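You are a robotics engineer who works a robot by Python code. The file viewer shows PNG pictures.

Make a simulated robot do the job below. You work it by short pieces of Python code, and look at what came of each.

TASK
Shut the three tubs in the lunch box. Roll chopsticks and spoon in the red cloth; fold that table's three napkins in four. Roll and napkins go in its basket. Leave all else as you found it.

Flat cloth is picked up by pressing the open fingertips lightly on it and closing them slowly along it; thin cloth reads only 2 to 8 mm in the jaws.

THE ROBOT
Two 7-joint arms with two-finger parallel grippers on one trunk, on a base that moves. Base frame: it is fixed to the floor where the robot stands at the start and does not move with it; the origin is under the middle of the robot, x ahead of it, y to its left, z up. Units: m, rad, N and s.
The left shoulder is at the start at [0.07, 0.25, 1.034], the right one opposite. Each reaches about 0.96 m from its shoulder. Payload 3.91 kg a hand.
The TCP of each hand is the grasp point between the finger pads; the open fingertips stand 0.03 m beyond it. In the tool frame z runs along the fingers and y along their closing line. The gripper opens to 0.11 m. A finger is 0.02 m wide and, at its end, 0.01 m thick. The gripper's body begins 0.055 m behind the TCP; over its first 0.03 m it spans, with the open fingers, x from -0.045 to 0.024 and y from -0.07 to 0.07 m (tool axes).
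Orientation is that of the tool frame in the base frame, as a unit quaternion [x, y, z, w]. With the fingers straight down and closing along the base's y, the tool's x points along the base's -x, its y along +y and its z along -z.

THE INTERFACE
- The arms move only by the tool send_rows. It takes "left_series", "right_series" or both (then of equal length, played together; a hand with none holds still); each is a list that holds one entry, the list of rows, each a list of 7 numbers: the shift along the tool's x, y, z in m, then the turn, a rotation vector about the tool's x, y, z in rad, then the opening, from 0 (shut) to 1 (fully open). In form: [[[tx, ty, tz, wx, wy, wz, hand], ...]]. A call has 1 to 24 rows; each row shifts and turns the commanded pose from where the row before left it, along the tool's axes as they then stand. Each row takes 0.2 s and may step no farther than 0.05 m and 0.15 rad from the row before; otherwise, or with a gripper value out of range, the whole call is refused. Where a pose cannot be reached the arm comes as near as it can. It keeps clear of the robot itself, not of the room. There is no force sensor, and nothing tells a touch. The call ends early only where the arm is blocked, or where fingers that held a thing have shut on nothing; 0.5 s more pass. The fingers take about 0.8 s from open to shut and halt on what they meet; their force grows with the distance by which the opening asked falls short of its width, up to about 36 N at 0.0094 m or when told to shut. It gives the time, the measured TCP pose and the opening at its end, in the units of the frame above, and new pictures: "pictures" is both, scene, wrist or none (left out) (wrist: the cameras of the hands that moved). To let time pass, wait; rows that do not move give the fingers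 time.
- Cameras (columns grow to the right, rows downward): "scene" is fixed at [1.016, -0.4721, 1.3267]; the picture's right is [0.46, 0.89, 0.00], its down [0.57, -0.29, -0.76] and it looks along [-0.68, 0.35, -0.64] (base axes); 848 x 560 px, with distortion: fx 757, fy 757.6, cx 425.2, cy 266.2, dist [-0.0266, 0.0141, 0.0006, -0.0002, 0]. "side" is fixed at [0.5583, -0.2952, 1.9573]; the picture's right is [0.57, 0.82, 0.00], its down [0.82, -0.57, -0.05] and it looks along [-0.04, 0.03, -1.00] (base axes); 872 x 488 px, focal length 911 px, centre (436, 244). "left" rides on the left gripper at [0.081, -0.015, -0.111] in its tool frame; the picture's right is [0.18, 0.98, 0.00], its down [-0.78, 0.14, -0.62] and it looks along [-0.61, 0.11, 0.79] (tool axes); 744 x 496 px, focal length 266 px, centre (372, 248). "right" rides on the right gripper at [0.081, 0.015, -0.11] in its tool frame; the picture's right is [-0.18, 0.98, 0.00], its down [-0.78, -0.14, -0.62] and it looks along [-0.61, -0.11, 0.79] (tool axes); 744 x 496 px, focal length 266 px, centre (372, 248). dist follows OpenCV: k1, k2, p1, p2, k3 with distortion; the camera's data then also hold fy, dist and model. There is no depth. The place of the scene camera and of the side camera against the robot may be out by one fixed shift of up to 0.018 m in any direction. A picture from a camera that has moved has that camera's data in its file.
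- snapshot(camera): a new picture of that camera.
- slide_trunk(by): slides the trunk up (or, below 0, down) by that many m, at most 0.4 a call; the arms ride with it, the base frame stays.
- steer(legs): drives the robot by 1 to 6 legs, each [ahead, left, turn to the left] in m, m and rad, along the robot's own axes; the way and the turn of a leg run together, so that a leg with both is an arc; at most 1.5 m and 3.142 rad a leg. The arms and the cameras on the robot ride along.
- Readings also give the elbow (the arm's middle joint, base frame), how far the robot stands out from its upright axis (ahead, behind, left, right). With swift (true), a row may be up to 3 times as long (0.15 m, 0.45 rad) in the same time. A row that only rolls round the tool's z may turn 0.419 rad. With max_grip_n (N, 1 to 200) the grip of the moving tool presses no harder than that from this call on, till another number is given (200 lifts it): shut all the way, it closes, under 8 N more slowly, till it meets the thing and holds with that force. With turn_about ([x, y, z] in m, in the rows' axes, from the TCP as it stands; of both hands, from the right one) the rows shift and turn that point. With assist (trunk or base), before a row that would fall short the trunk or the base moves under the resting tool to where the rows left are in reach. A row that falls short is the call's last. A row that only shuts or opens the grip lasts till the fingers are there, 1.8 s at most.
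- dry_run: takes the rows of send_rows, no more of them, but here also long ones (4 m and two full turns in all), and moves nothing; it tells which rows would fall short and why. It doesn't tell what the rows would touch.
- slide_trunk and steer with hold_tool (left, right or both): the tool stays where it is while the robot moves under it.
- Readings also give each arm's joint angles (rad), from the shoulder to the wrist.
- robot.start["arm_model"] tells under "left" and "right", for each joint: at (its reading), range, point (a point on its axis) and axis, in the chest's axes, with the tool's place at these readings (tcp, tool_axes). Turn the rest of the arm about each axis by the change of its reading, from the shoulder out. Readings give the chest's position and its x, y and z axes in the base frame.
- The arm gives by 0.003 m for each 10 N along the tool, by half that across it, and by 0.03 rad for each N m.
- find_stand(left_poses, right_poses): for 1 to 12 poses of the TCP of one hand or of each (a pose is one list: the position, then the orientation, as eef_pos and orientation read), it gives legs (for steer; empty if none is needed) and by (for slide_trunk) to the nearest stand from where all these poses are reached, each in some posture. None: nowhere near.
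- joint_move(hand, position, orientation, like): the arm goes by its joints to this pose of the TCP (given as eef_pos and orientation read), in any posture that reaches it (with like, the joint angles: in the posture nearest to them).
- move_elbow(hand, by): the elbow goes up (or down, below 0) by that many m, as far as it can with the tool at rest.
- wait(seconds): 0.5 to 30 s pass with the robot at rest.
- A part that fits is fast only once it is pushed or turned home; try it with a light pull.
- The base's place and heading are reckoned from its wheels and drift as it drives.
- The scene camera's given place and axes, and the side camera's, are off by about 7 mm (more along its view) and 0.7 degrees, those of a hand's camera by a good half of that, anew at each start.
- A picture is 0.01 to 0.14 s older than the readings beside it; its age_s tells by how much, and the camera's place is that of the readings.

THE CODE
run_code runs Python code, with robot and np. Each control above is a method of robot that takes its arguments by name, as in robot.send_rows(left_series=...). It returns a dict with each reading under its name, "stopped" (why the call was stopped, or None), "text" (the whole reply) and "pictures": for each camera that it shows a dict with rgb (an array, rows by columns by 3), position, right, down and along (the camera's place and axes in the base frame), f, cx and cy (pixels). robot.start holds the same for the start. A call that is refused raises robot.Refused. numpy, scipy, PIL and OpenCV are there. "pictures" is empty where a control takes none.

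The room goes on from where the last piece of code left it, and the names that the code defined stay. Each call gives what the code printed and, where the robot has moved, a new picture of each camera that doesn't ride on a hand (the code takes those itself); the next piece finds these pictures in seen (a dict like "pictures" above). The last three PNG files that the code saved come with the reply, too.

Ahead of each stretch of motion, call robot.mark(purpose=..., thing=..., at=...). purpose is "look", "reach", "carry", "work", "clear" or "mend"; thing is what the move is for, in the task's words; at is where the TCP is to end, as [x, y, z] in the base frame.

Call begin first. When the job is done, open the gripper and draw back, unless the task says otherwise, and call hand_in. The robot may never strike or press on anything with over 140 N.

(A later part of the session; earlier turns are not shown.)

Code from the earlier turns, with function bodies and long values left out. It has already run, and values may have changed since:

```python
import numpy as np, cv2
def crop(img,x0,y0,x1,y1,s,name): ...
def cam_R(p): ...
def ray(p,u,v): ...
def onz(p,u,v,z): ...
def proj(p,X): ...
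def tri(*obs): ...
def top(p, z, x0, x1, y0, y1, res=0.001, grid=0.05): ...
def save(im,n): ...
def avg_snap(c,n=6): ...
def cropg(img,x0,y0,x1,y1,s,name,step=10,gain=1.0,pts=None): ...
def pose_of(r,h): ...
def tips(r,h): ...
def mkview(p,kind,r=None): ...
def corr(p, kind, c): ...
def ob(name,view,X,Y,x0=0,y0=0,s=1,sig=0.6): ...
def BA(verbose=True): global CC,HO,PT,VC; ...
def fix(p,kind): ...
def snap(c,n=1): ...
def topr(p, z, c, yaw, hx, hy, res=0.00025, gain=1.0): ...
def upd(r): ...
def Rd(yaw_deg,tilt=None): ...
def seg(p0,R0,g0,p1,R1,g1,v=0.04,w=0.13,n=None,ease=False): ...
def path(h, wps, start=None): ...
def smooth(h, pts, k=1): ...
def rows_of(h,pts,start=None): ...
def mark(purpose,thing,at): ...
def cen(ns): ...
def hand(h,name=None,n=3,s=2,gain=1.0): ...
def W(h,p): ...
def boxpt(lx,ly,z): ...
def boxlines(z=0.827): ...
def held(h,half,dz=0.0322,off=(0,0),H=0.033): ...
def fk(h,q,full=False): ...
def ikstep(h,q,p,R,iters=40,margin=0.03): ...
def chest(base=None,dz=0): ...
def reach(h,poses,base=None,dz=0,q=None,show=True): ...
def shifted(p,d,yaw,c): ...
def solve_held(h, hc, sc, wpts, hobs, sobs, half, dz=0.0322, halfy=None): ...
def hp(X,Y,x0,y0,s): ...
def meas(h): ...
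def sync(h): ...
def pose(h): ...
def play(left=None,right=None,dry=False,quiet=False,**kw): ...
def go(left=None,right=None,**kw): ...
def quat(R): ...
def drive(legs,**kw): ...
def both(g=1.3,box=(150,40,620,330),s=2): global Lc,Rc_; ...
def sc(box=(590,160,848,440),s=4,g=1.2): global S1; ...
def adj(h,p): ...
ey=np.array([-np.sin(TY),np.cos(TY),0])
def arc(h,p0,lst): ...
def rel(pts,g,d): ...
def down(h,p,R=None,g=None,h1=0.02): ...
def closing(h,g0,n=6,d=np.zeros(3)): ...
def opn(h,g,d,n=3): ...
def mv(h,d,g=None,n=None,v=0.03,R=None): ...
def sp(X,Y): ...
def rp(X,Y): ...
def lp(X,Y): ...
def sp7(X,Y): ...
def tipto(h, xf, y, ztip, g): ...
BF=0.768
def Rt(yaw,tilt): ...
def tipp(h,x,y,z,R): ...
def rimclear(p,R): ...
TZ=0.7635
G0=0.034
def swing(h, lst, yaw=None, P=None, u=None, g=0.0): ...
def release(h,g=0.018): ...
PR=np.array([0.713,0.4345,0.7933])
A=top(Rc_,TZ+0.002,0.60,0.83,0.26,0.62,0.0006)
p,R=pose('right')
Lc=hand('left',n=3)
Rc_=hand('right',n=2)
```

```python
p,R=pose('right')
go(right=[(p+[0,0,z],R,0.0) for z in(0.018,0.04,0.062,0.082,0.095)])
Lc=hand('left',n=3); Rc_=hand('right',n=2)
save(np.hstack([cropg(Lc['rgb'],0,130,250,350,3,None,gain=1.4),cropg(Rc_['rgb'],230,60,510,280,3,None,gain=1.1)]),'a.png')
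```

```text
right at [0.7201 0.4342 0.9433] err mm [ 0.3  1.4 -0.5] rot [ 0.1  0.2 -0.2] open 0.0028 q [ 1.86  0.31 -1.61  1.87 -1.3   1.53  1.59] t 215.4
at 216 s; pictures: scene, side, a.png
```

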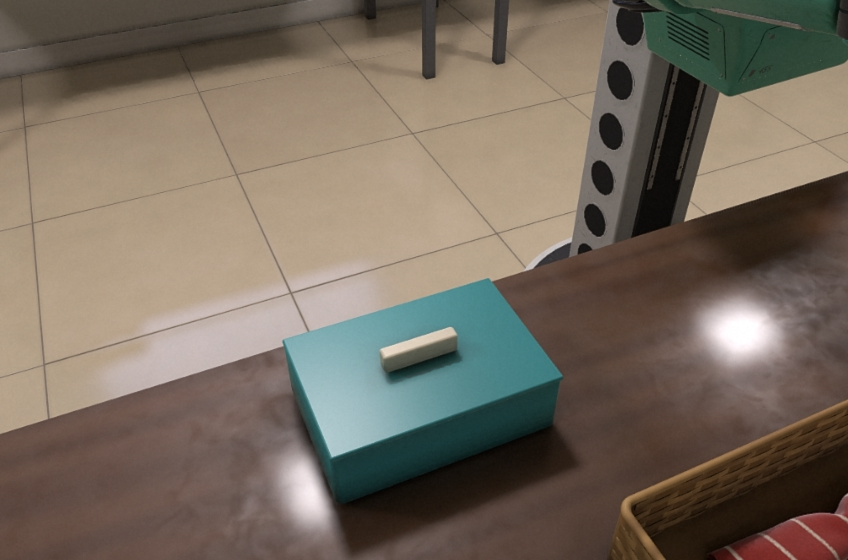

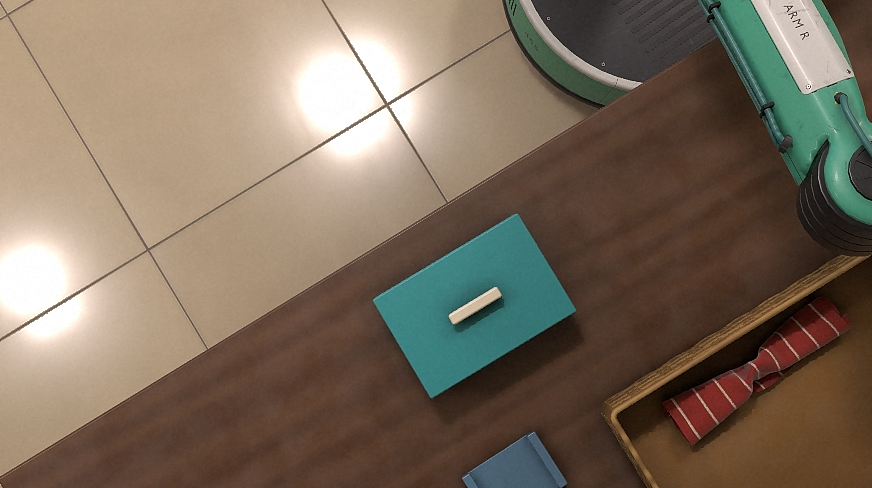

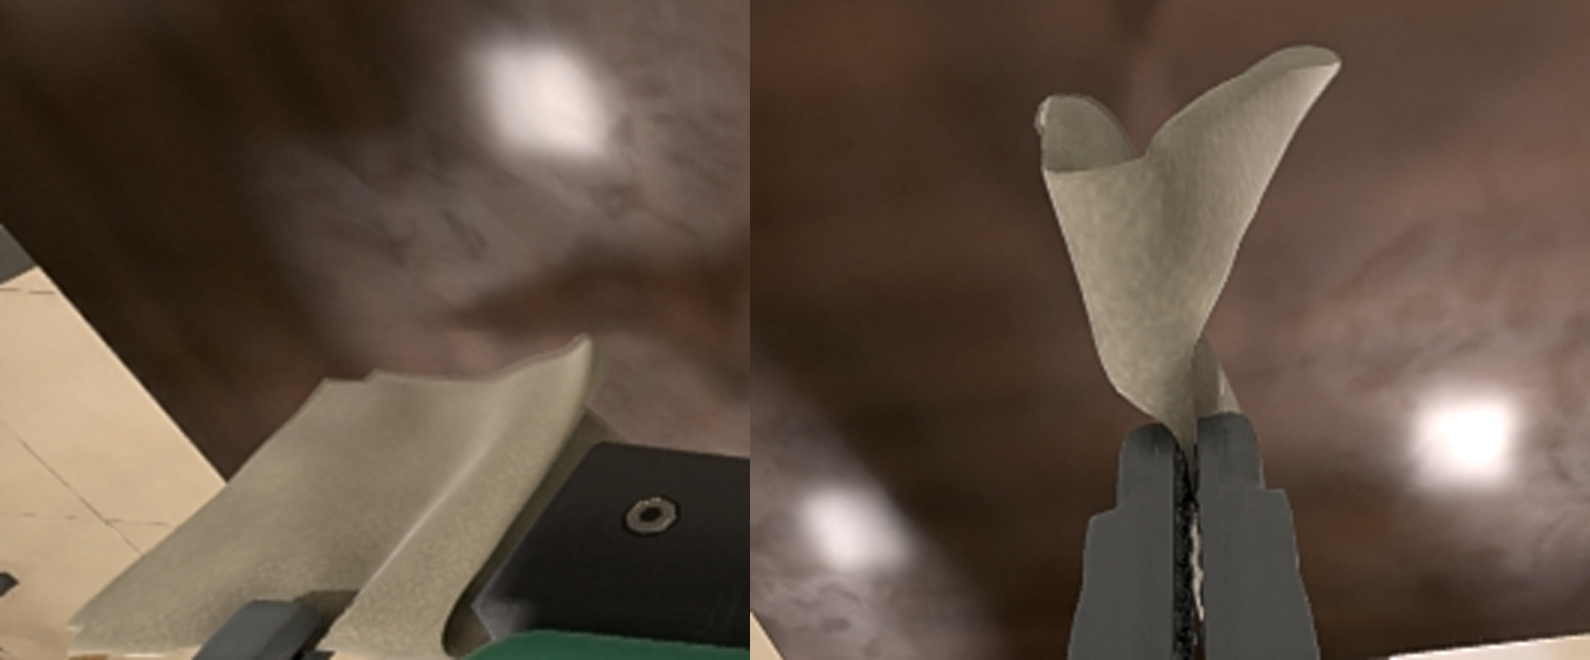

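```python
tip=meas('right')[0]+HO['right']+np.array([0,0,-0.03]); apex=tip+[0,0,0.016]
print('tip',tip)
def onsph(p,u,v,c,r):
    o,d=ray(p,u,v); d=d/np.linalg.norm(d); b=(c-o)@d; q=np.linalg.norm(c-o)**2-b*b
    if q>r*r: return ('miss',np.sqrt(q),o+d*b)
    s=np.sqrt(r*r-q); return (o+d*(b-s)).round(3),(o+d*(b+s)).round(3)
cv=lambda x,y:(230+(x-750)/3,60+y/3)
print('notch',onsph(Rc_,*cv(1145,158),apex,0.064))
print('Llobe',onsph(Rc_,*cv(1045,170),apex,0.07))
print('Rlobe',onsph(Rc_,*cv(1335,65),apex,0.08))
print('Lcorner',tri((Rc_,*cv(1045,110)),(Lc,590/3,130+340/3)))
for uv in[(325,380),(375,372)]: print(onsph(Lc,uv[0]/3,130+uv[1]/3,apex,0.152))
cropg(Rc_['rgb'],300,60,460,230,6,'a.png',gain=1.4)
```

```text
tip [0.7191 0.4359 0.9148]
notch (array([0.78 , 0.431, 0.95 ]), array([0.769, 0.436, 0.891]))
Llobe (array([0.783, 0.441, 0.959]), array([0.77 , 0.455, 0.887]))
Rlobe (array([0.787, 0.412, 0.966]), array([0.776, 0.401, 0.887]))
Lcorner (array([0.7703, 0.4668, 0.7976]), [0.0013, 0.0013])
(array([0.81 , 0.557, 0.93 ]), array([0.646, 0.437, 0.798]))
(array([0.815, 0.554, 0.922]), array([0.662, 0.436, 0.79 ]))
at 216 s; pictures: a.png
```

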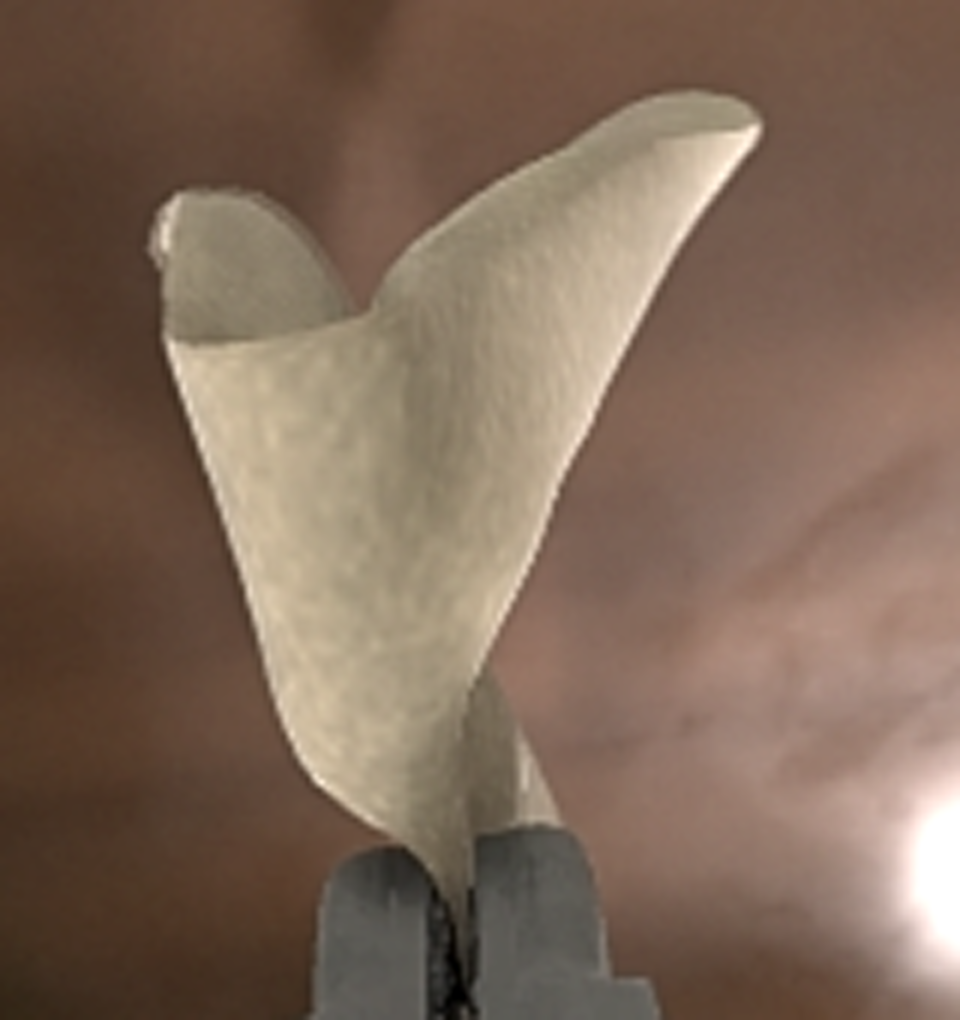

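```python
R=Rd(-183.2)
T0=np.array([1.003,-0.112,BF+0.131+0.03])
pts=path('right',[dict(p=W('right',[0.76,0.37,1.0]),R=R,n=3),dict(p=W('right',[0.85,0.22,1.015]),n=5),dict(p=W('right',[0.97,0.0,1.01]),n=7),dict(p=W('right',[1.0,-0.09,0.975]),n=4),dict(p=W('right',T0),n=4)])
mark('carry','cream napkin',T0)
go(right=smooth('right',pts,2))
Rc_=hand('right',n=3)
save(Rc_['rgb'],'a.png'); save(top(Rc_,BF,0.78,1.16,-0.27,0.23,0.0007),'b.png')
```

```text
right at [ 1.005  -0.1129  0.9275] err mm [ 1.   0.8 -0. ] rot [-0.1  0.2 -0.1] open 0.0028 q [ 1.74  0.71 -1.69  0.67 -1.49  1.67  0.03] t 221.2
at 222 s; pictures: scene, side, a.png, b.png
```

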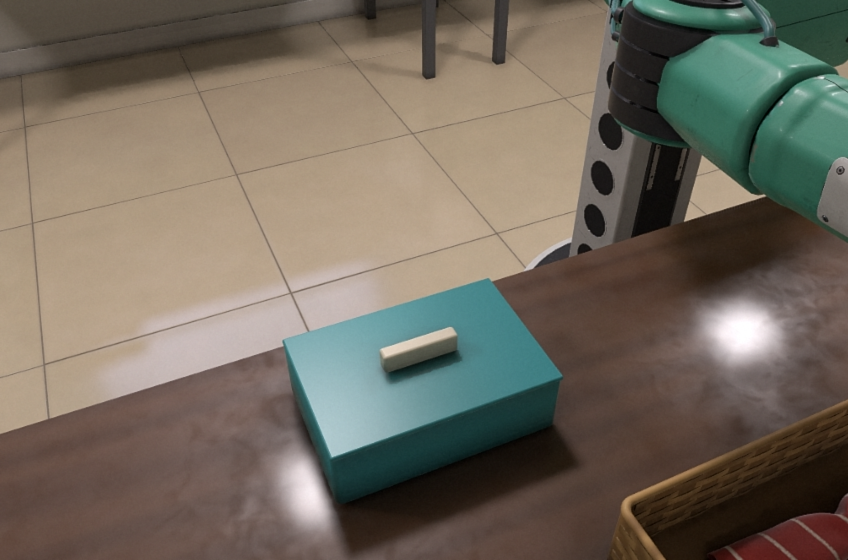

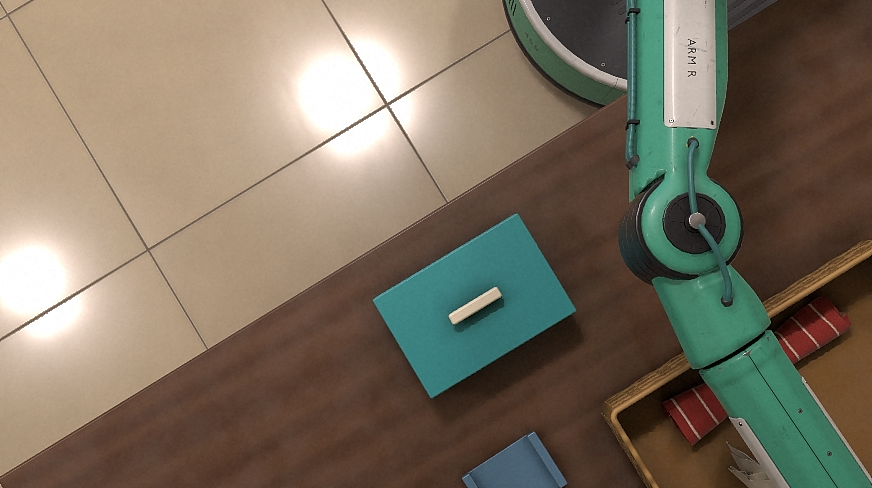

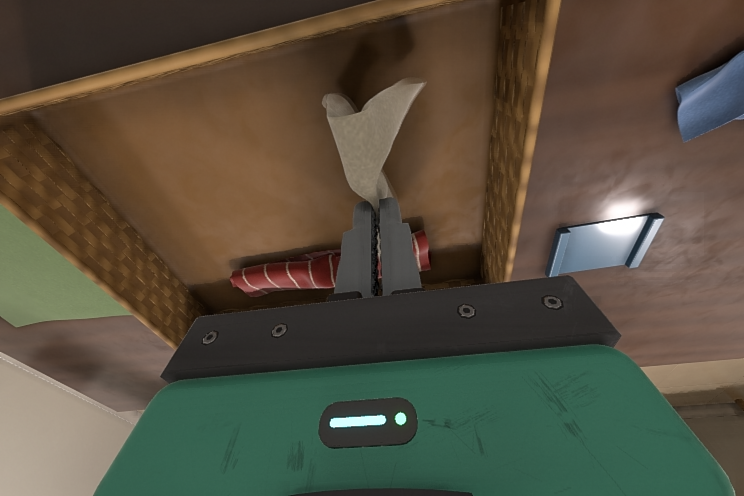

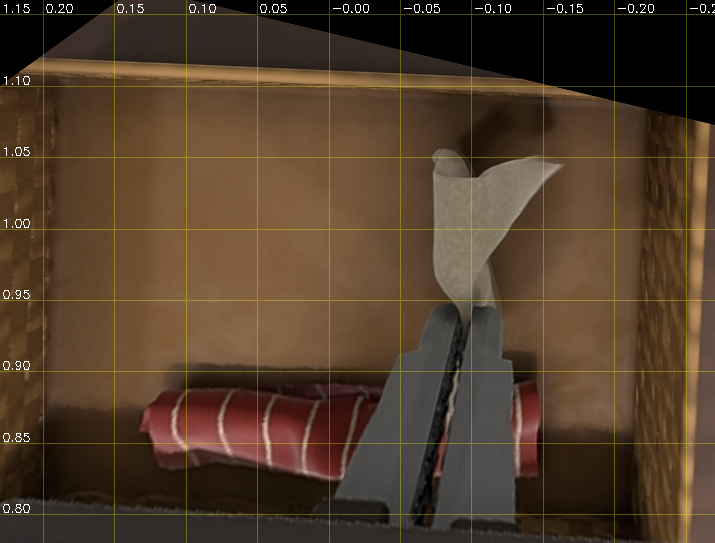

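```python
Pb=W('right',[1.003,-0.112,BF-0.002+0.03])
LD=[(0.006,0.127,0),(0.018,0.119,-2),(0.035,0.110,-6),(0.054,0.098,-11),(0.073,0.084,-17),(0.092,0.068,-23),(0.109,0.052,-28),(0.124,0.037,-32),(0.136,0.025,-35),(0.145,0.018,-36),(0.151,0.016,-36)]
pts=swing('right',LD,yaw=-183.2,P=Pb,u=ey)
mark('carry','cream napkin',pts[-1][0])
print([round(rimclear(p,R),3) for p,R,g in pts[-3:]] if 0 else '')
go(right=pts)
Rc_=hand('right',n=3)
cropg(Rc_['rgb'],130,0,610,330,2.5,'a.png',gain=1.2); save(top(Rc_,BF,0.78,1.16,-0.27,0.23,0.0007),'b.png')
```

```text
right at [1.0148 0.0563 0.8049] err mm [0.5 1.7 0.1] rot [-0.1  0.1 -0.1] open 0.0028 q [ 1.63  0.43 -1.94  0.96 -1.85  1.67  0.59] t 224.4
at 224 s; pictures: scene, side, a.png, b.png
```

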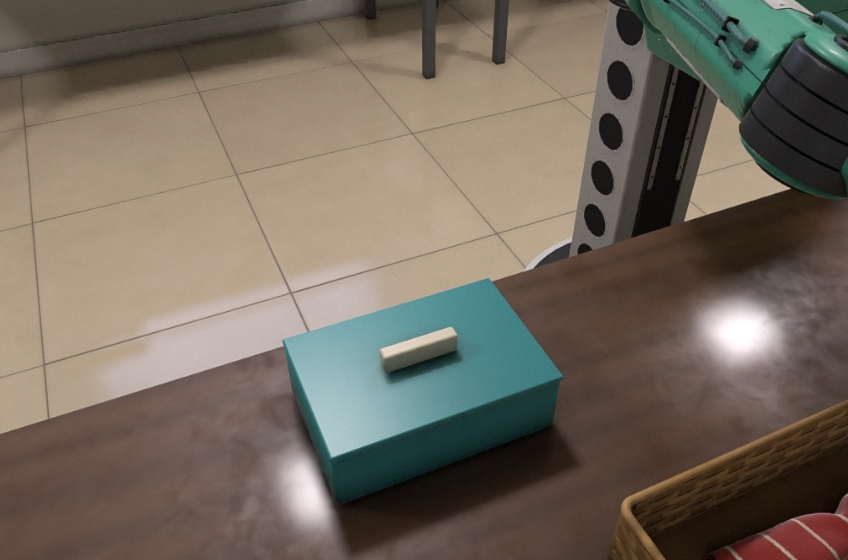

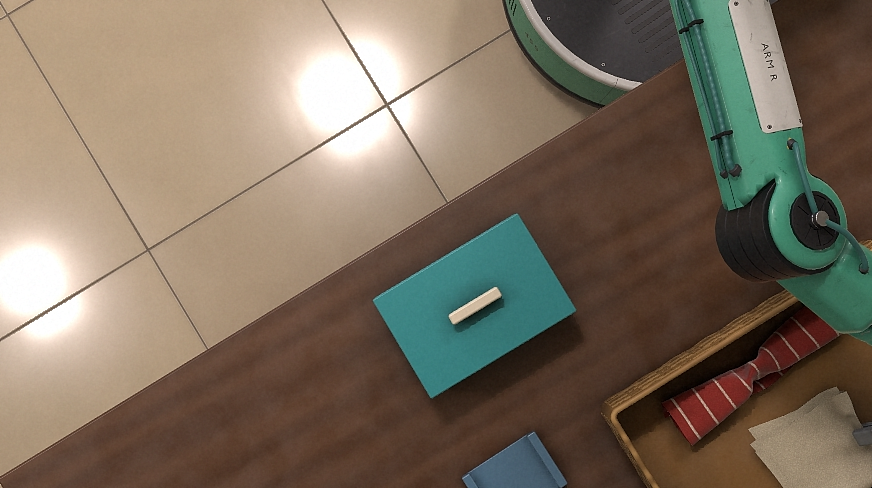

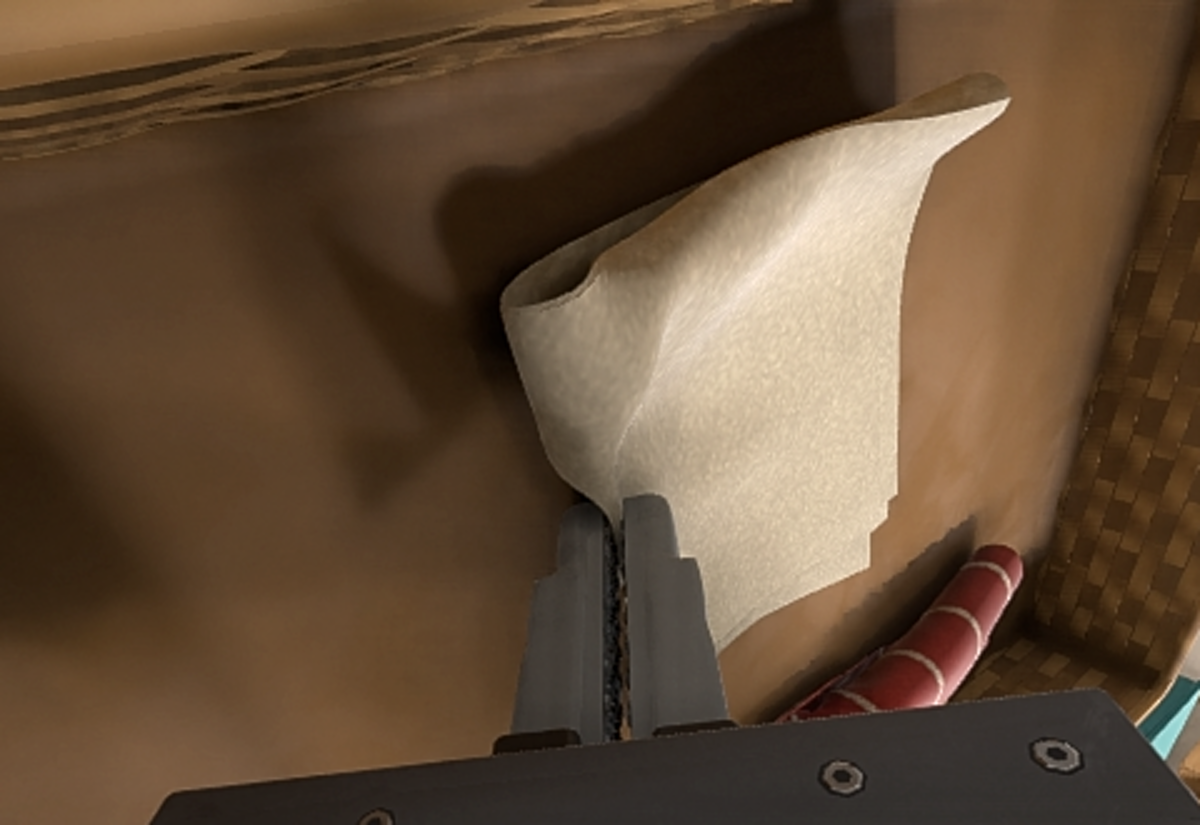

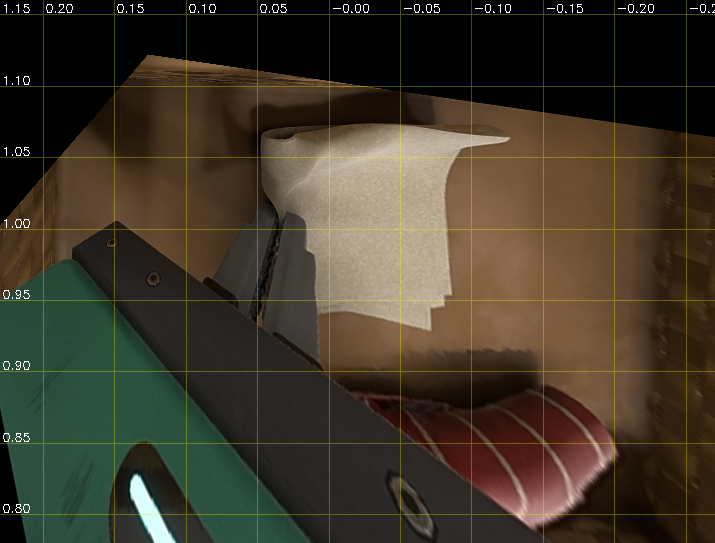

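```python
b=release('right',0.02)
b+=path('right',[dict(p=W('right',[1.01,0.10,0.91]),R=Rd(-165),n=5)],start=b[-1])
mark('clear','cream napkin',b[-1][0])
go(right=smooth('right',b))
Rb=Rc_; Rc_=hand('right',n=3); S2=snap('side',3)
save(np.hstack([cropg(Rc_['rgb'],330,0,680,300,2.5,None,gain=1.2),cropg(S2['rgb'],722,338,872,488,5,None,gain=1.2)]),'a.png'); save(top(Rc_,BF+0.005,0.78,1.16,-0.27,0.23,0.0007),'b.png')
```

```text
right at [1.0108 0.0998 0.9085] err mm [-0.2  1.5 -0. ] rot [-0.2 -0.1 -0.1] open 0.0196 q [ 1.71  0.58 -1.66  1.01 -1.47  1.62  0.18] t 227.5
at 228 s; pictures: scene, side, a.png, b.png
```

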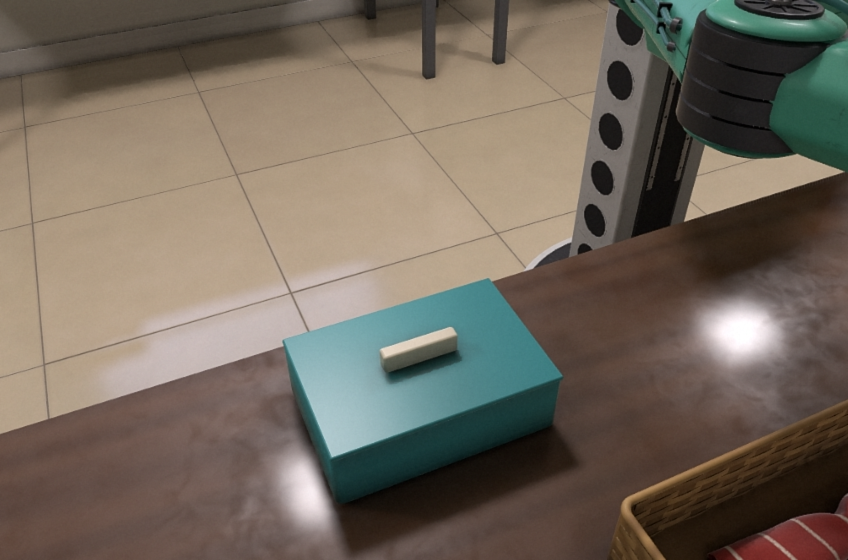

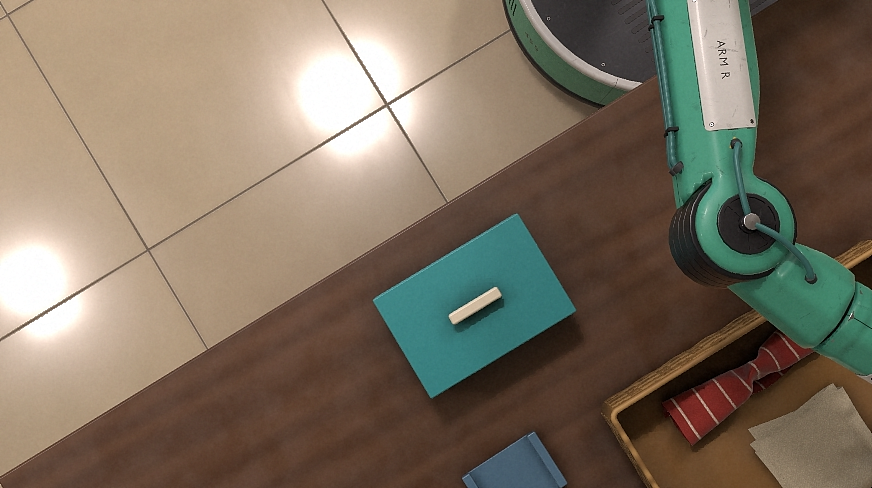

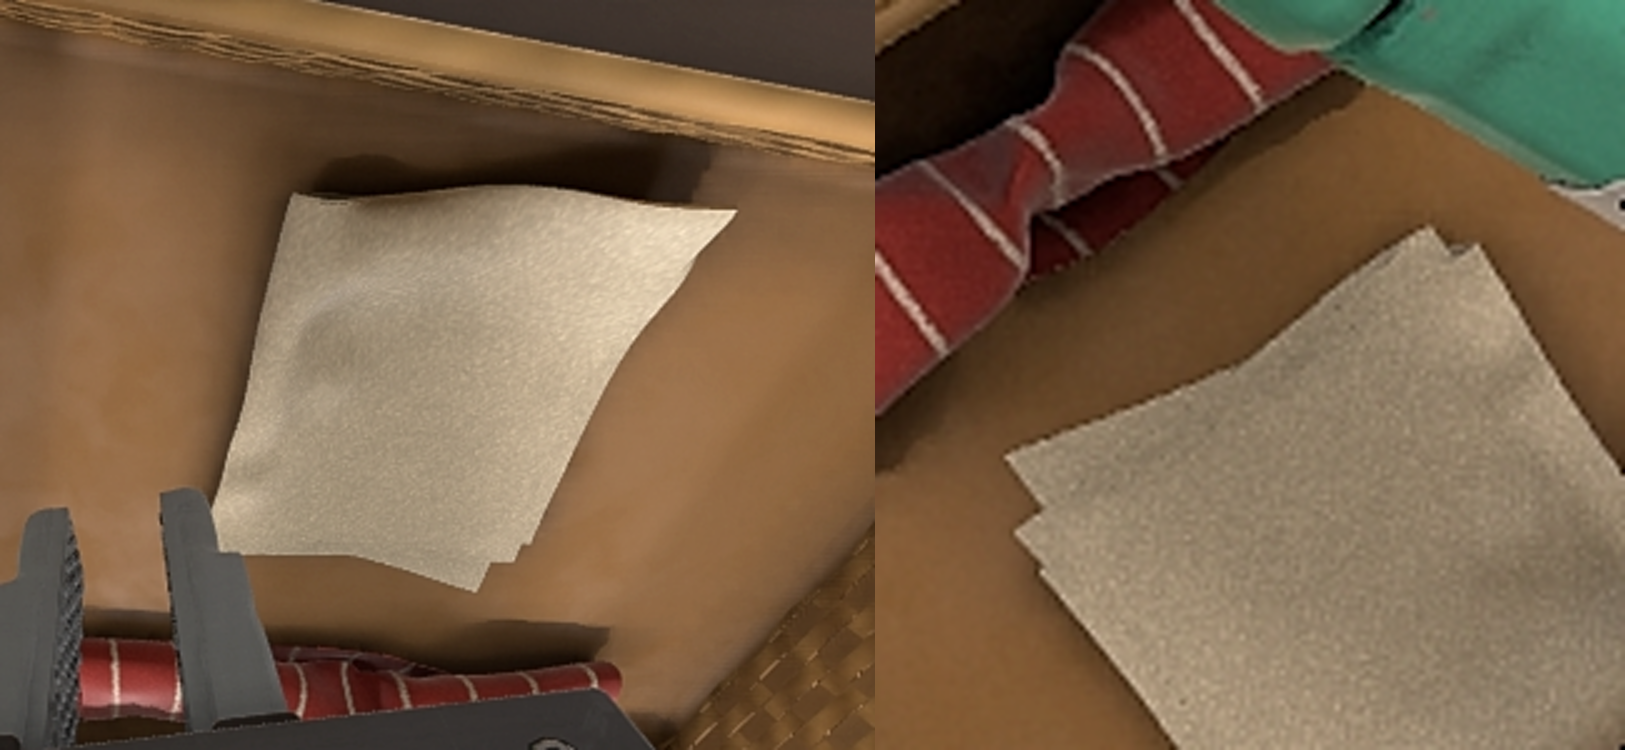

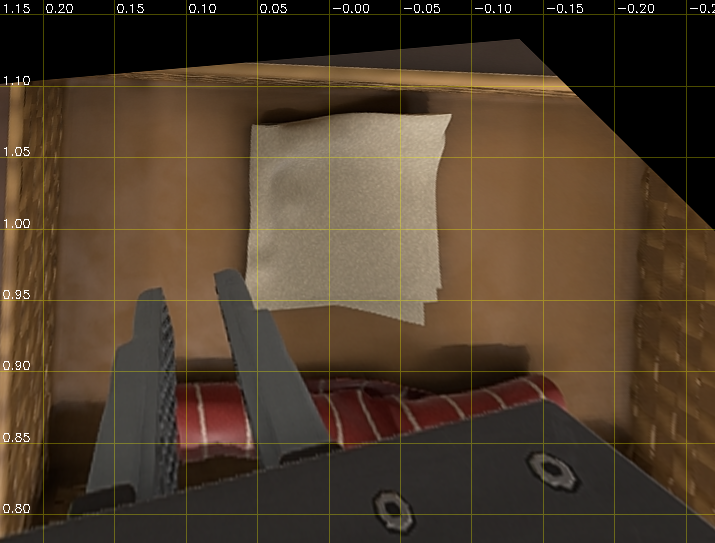

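```python
psi=-97.0
ux=np.array([np.cos(np.radians(psi+90)),np.sin(np.radians(psi+90)),0]); e=np.array([-ux[1],ux[0],0])
c=np.array([0.978,0.40,0]); PL=c+e*0.094; PR=c-e*0.094
mark('reach','green napkin',PL+[0,0,0.7925])
go(left=path('left',[dict(p=W('left',PL+[0,0,0.91]),R=Rd(psi),g=G0,n=10)]),right=path('right',[dict(p=W('right',PR+[0,0,0.91]),R=Rd(psi),g=G0,n=10)]))
Lc=hand('left',n=3); Rc_=hand('right',n=3)
save(np.hstack([top(Lc,TZ,0.78,1.18,0.2,0.6,0.0006),top(Rc_,TZ,0.78,1.18,0.2,0.6,0.0006)]),'b.png')
```

```text
left at [0.9875 0.4923 0.909 ] err mm [-0.7  1.  -0.4] rot [-0.2  0.2  0. ] open 0.034 q [ 1.71  0.23 -1.65  1.02  1.71 -1.6  -0.92] t 230.5
right at [0.9679 0.3068 0.9076] err mm [ 0.4  1.8 -0.9] rot [-0.2  0.  -0.2] open 0.0328 q [ 1.69  0.35 -1.6   1.17 -1.48  1.63 -0.61] t 230.5
at 231 s; pictures: scene, side, b.png
```

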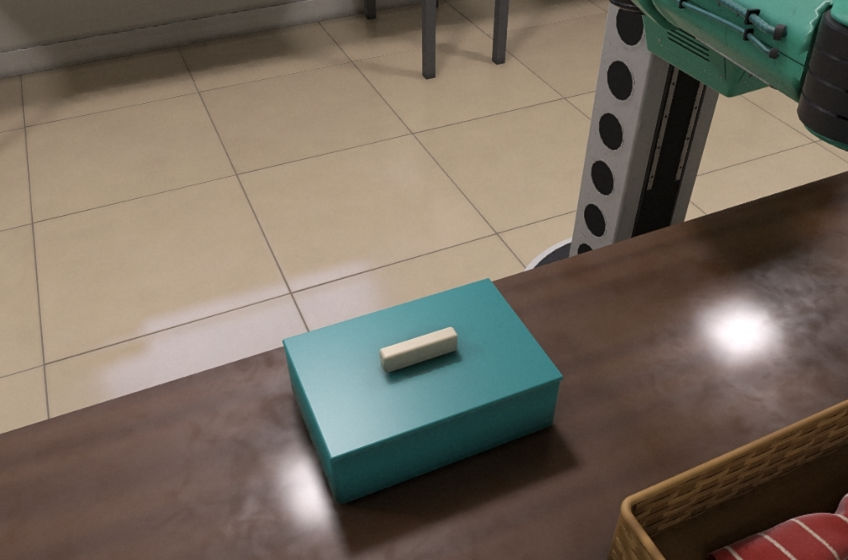

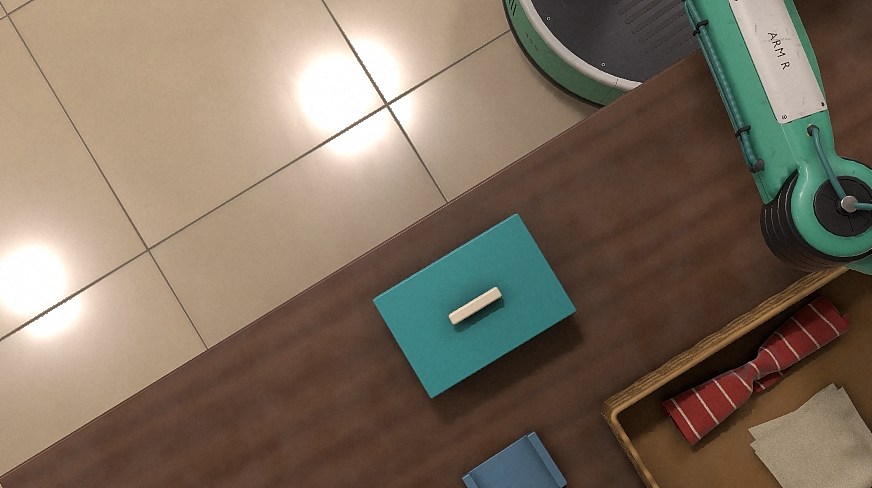

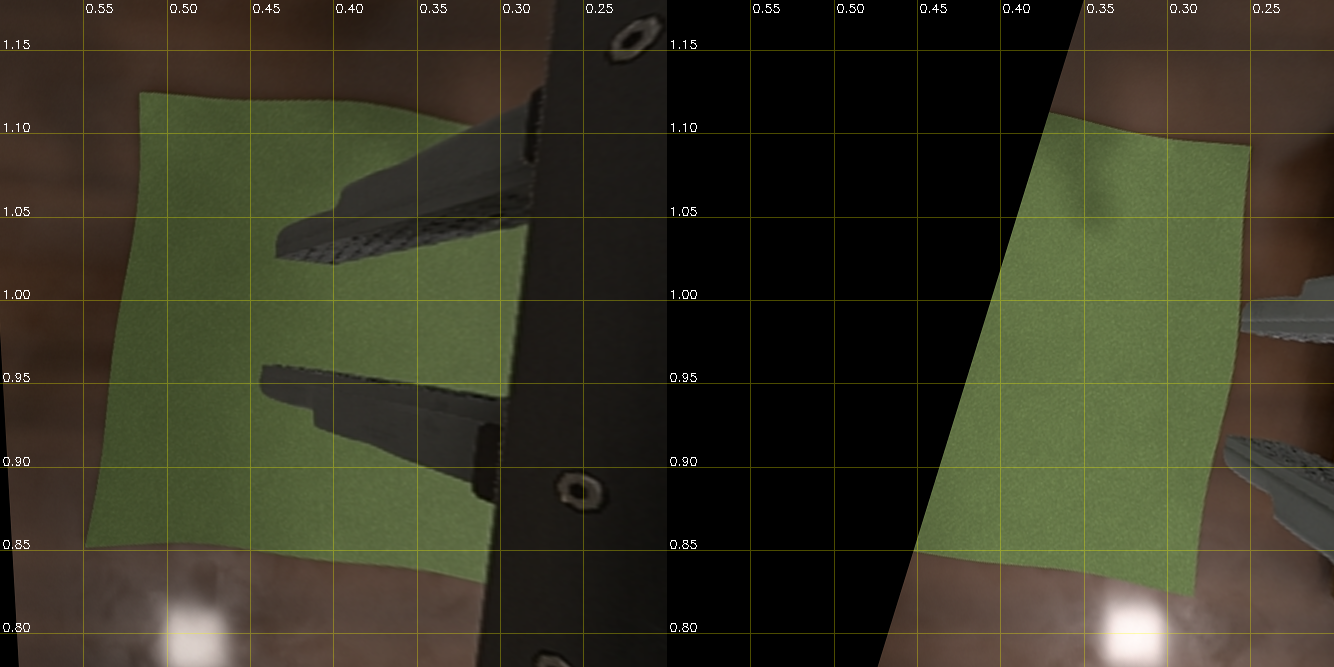

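```python
PL=np.array([0.9885,0.487,0.7925]); PR=np.array([0.9645,0.3005,0.7925])
go(left=down('left',W('left',PL)),right=down('right',W('right',PR)))
mark('work','green napkin',PL)
play(left=closing('left',G0,7,e*0.004),right=closing('right',G0,7,e*0.004))
both(box=(100,0,680,330),s=1.4)
save(np.hstack([top(Lc,TZ,0.78,1.18,0.2,0.6,0.0008),top(Rc_,TZ,0.78,1.18,0.2,0.6,0.0008)]),'b.png')
```

```text
left at [0.9873 0.4865 0.7966] err mm [0.  1.5 4.7] rot [-0.3 -0.2  0.1] open 0.034 q [ 1.58  0.22 -1.72  1.02  1.65 -1.44 -0.9 ] t 231.9
right at [0.9656 0.3008 0.7944] err mm [0.1 2.  3.4] rot [-0.2 -0.3 -0.2] open 0.0328 q [ 1.56  0.36 -1.69  1.19 -1.54  1.45 -0.61] t 231.9
left at [0.9874 0.4889 0.7966] err mm [-0.4 -0.   4.7] rot [-0.1 -0.1  0. ] open 0.002 q [ 1.57  0.22 -1.71  1.01  1.65 -1.45 -0.91] t 235.6
right at [0.9668 0.3041 0.7944] err mm [0.8 1.3 3.4] rot [-0.  -0.2  0. ] open 0.002 q [ 1.56  0.35 -1.69  1.18 -1.54  1.45 -0.61] t 235.6
at 236 s; pictures: scene, side, a.png, b.png
```

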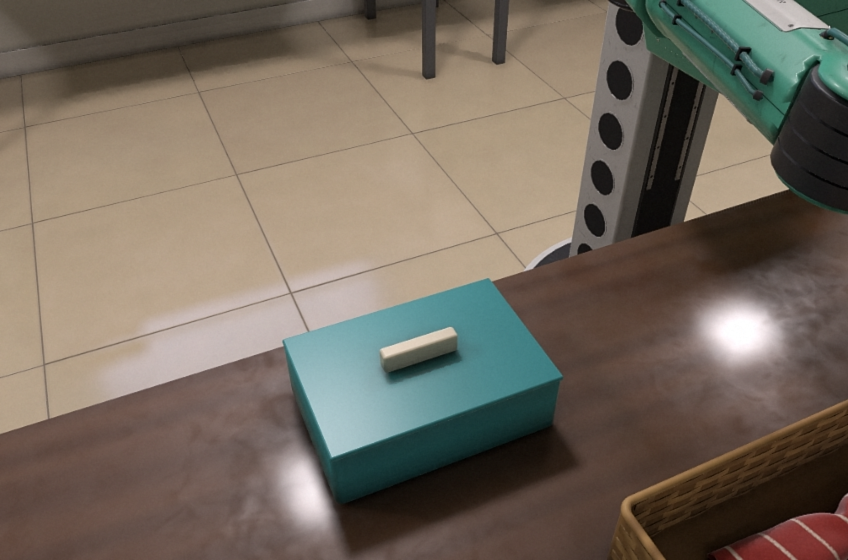

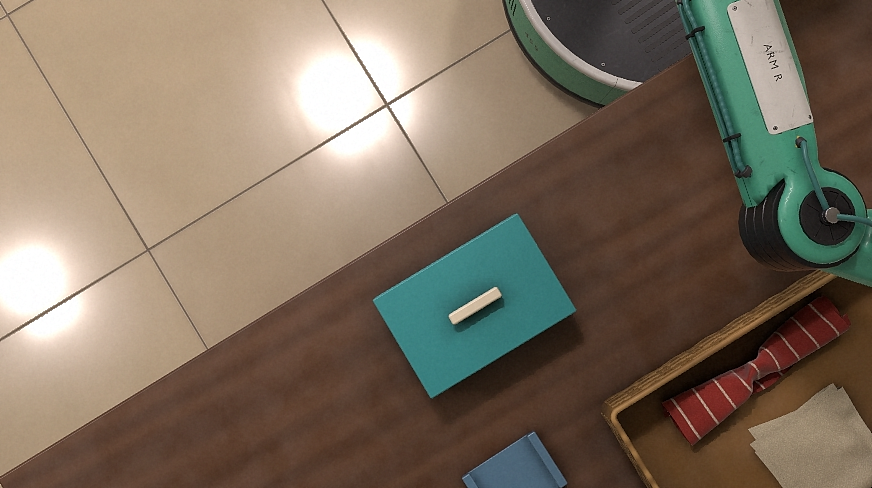

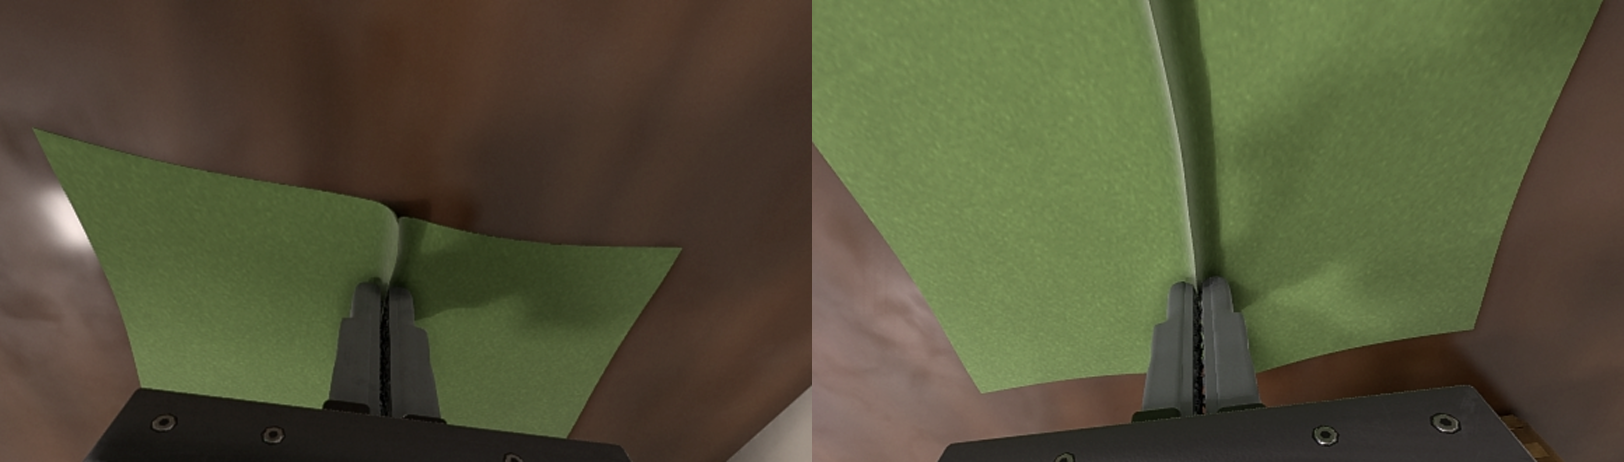

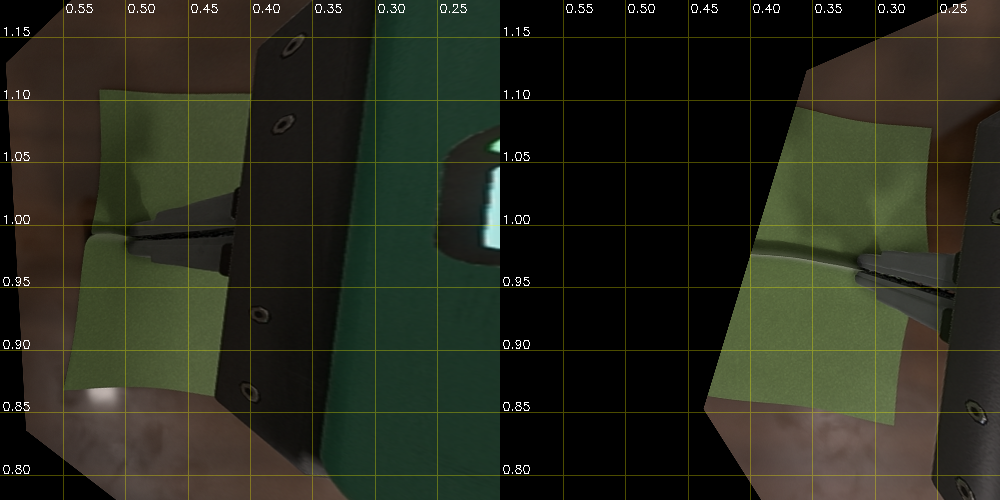

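```python
P0={h:pose(h)[0].copy() for h in('left','right')}
up=[(0,0.007,0),(0,0.022,0),(0,0.043,0),(0,0.068,0),(0,0.093,0),(0,0.115,0),(0,0.131,0),(0,0.138,0),(0.001,0.138,0)]
lay=[(0.006,0.131,0),(0.018,0.122,-2),(0.035,0.112,-6),(0.054,0.100,-11),(0.073,0.086,-17),(0.092,0.070,-23),(0.109,0.053,-28),(0.124,0.037,-32),(0.136,0.024,-35),(0.144,0.017,-36),(0.149,0.0145,-36)]
a=swing('left',up+lay,u=-ux); b=swing('right',up+lay,u=-ux)
mark('work','green napkin',a[-1][0])
go(left=a,right=b)
both(box=(100,0,680,330),s=1.4)
save(np.hstack([top(Lc,TZ,0.75,1.05,0.24,0.64,0.0006),top(Rc_,TZ,0.75,1.05,0.24,0.64,0.0006)]),'b.png')
```

```text
left at [0.8217 0.5107 0.8002] err mm [-0.7  1.5 -0.5] rot [-0.3  0.   0.1] open 0.002 q [ 1.61  0.61 -1.85  2.08  0.81 -1.24 -0.03] t 240.2
right at [0.8008 0.3255 0.7997] err mm [ 0.2  2.4 -0.1] rot [-0.1  0.  -0. ] open 0.002 q [ 1.61  0.53 -1.86  2.1  -2.31  1.46  0.26] t 240.2
at 240 s; pictures: scene, side, a.png, b.png
```

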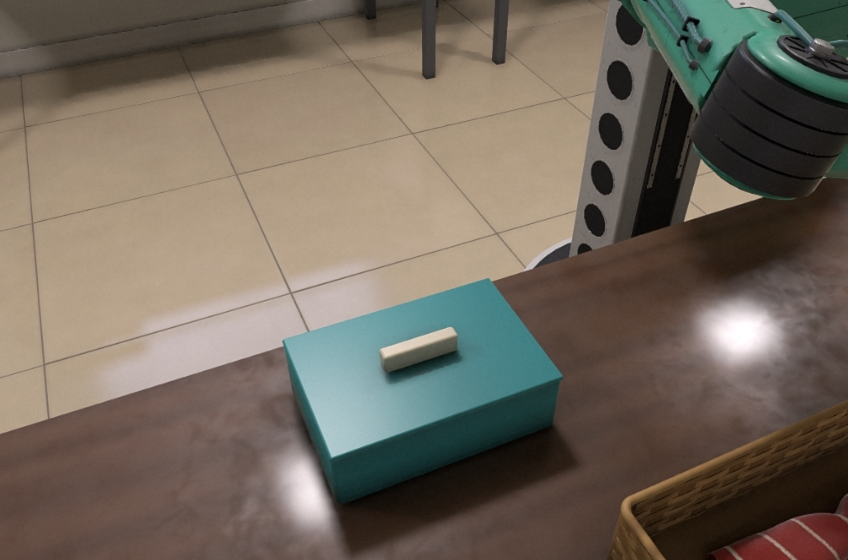

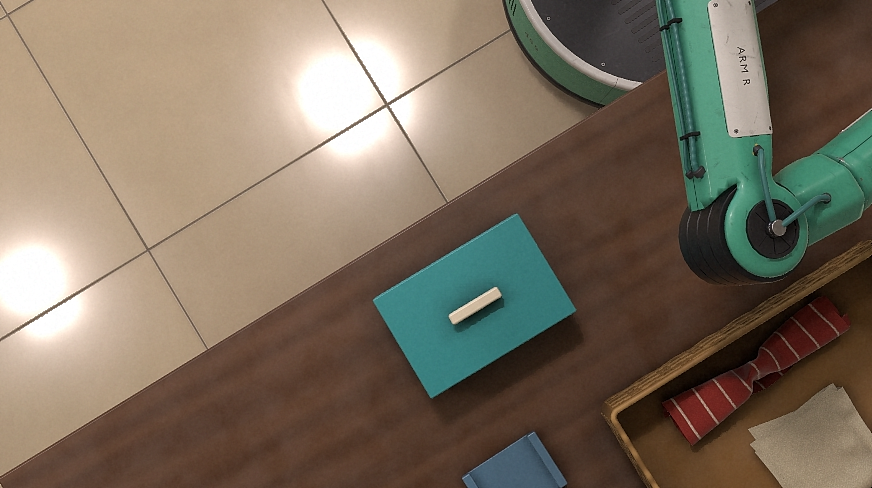

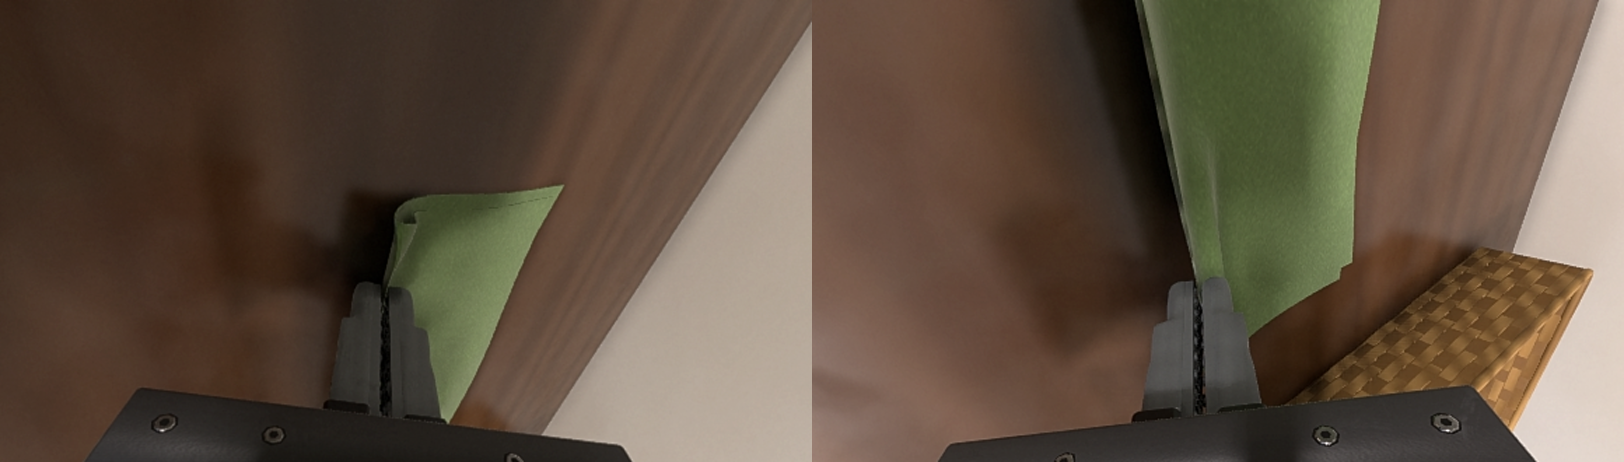

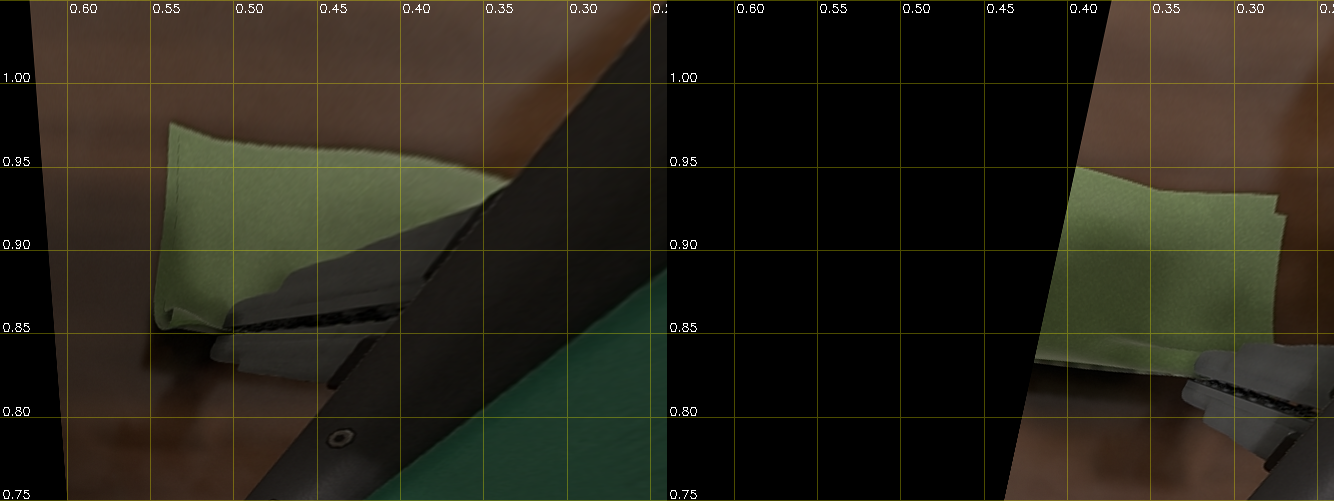

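```python
a=release('left'); b=release('right')
a+=path('left',[dict(p=W('left',[0.82,0.62,0.93]),R=Rd(-100),g=G0,n=6),dict(p=W('left',[0.84,0.66,0.95]),n=3)],start=a[-1])
b+=path('right',[dict(p=W('right',[0.81,0.345,0.88]),R=Rd(-120),n=5),dict(p=W('right',[0.878,0.408,0.90]),R=Rd(-187),g=0.046,n=9)],start=b[-1])
mark('clear','green napkin',b[-1][0])
go(left=smooth('left',a),right=smooth('right',b))
Lc=hand('left',n=3); Rc_=hand('right',n=3)
save(np.hstack([cropg(Lc['rgb'],300,140,560,320,3,None,gain=1.4),cropg(Rc_['rgb'],180,0,600,270,2,None,gain=1.3)]),'a.png')
save(np.hstack([top(Lc,TZ+0.002,0.75,1.05,0.22,0.62,0.0006),top(Rc_,TZ+0.002,0.75,1.05,0.22,0.62,0.0006)]),'b.png')
```

```text
left at [0.8384 0.6594 0.9486] err mm [-0.4  1.4 -0.8] rot [-0.2 -0.1  0.2] open 0.034 q [ 1.86  0.81 -1.7   1.74  1.78 -1.61 -0.83] t 245.1
right at [0.8796 0.4088 0.8977] err mm [ 0.6  2.5 -0.8] rot [-0.2  0.4  0.2] open 0.046 q [ 1.66  0.27 -1.58  1.42 -1.48  1.61  1.27] t 245.1
at 245 s; pictures: scene, side, a.png, b.png
```

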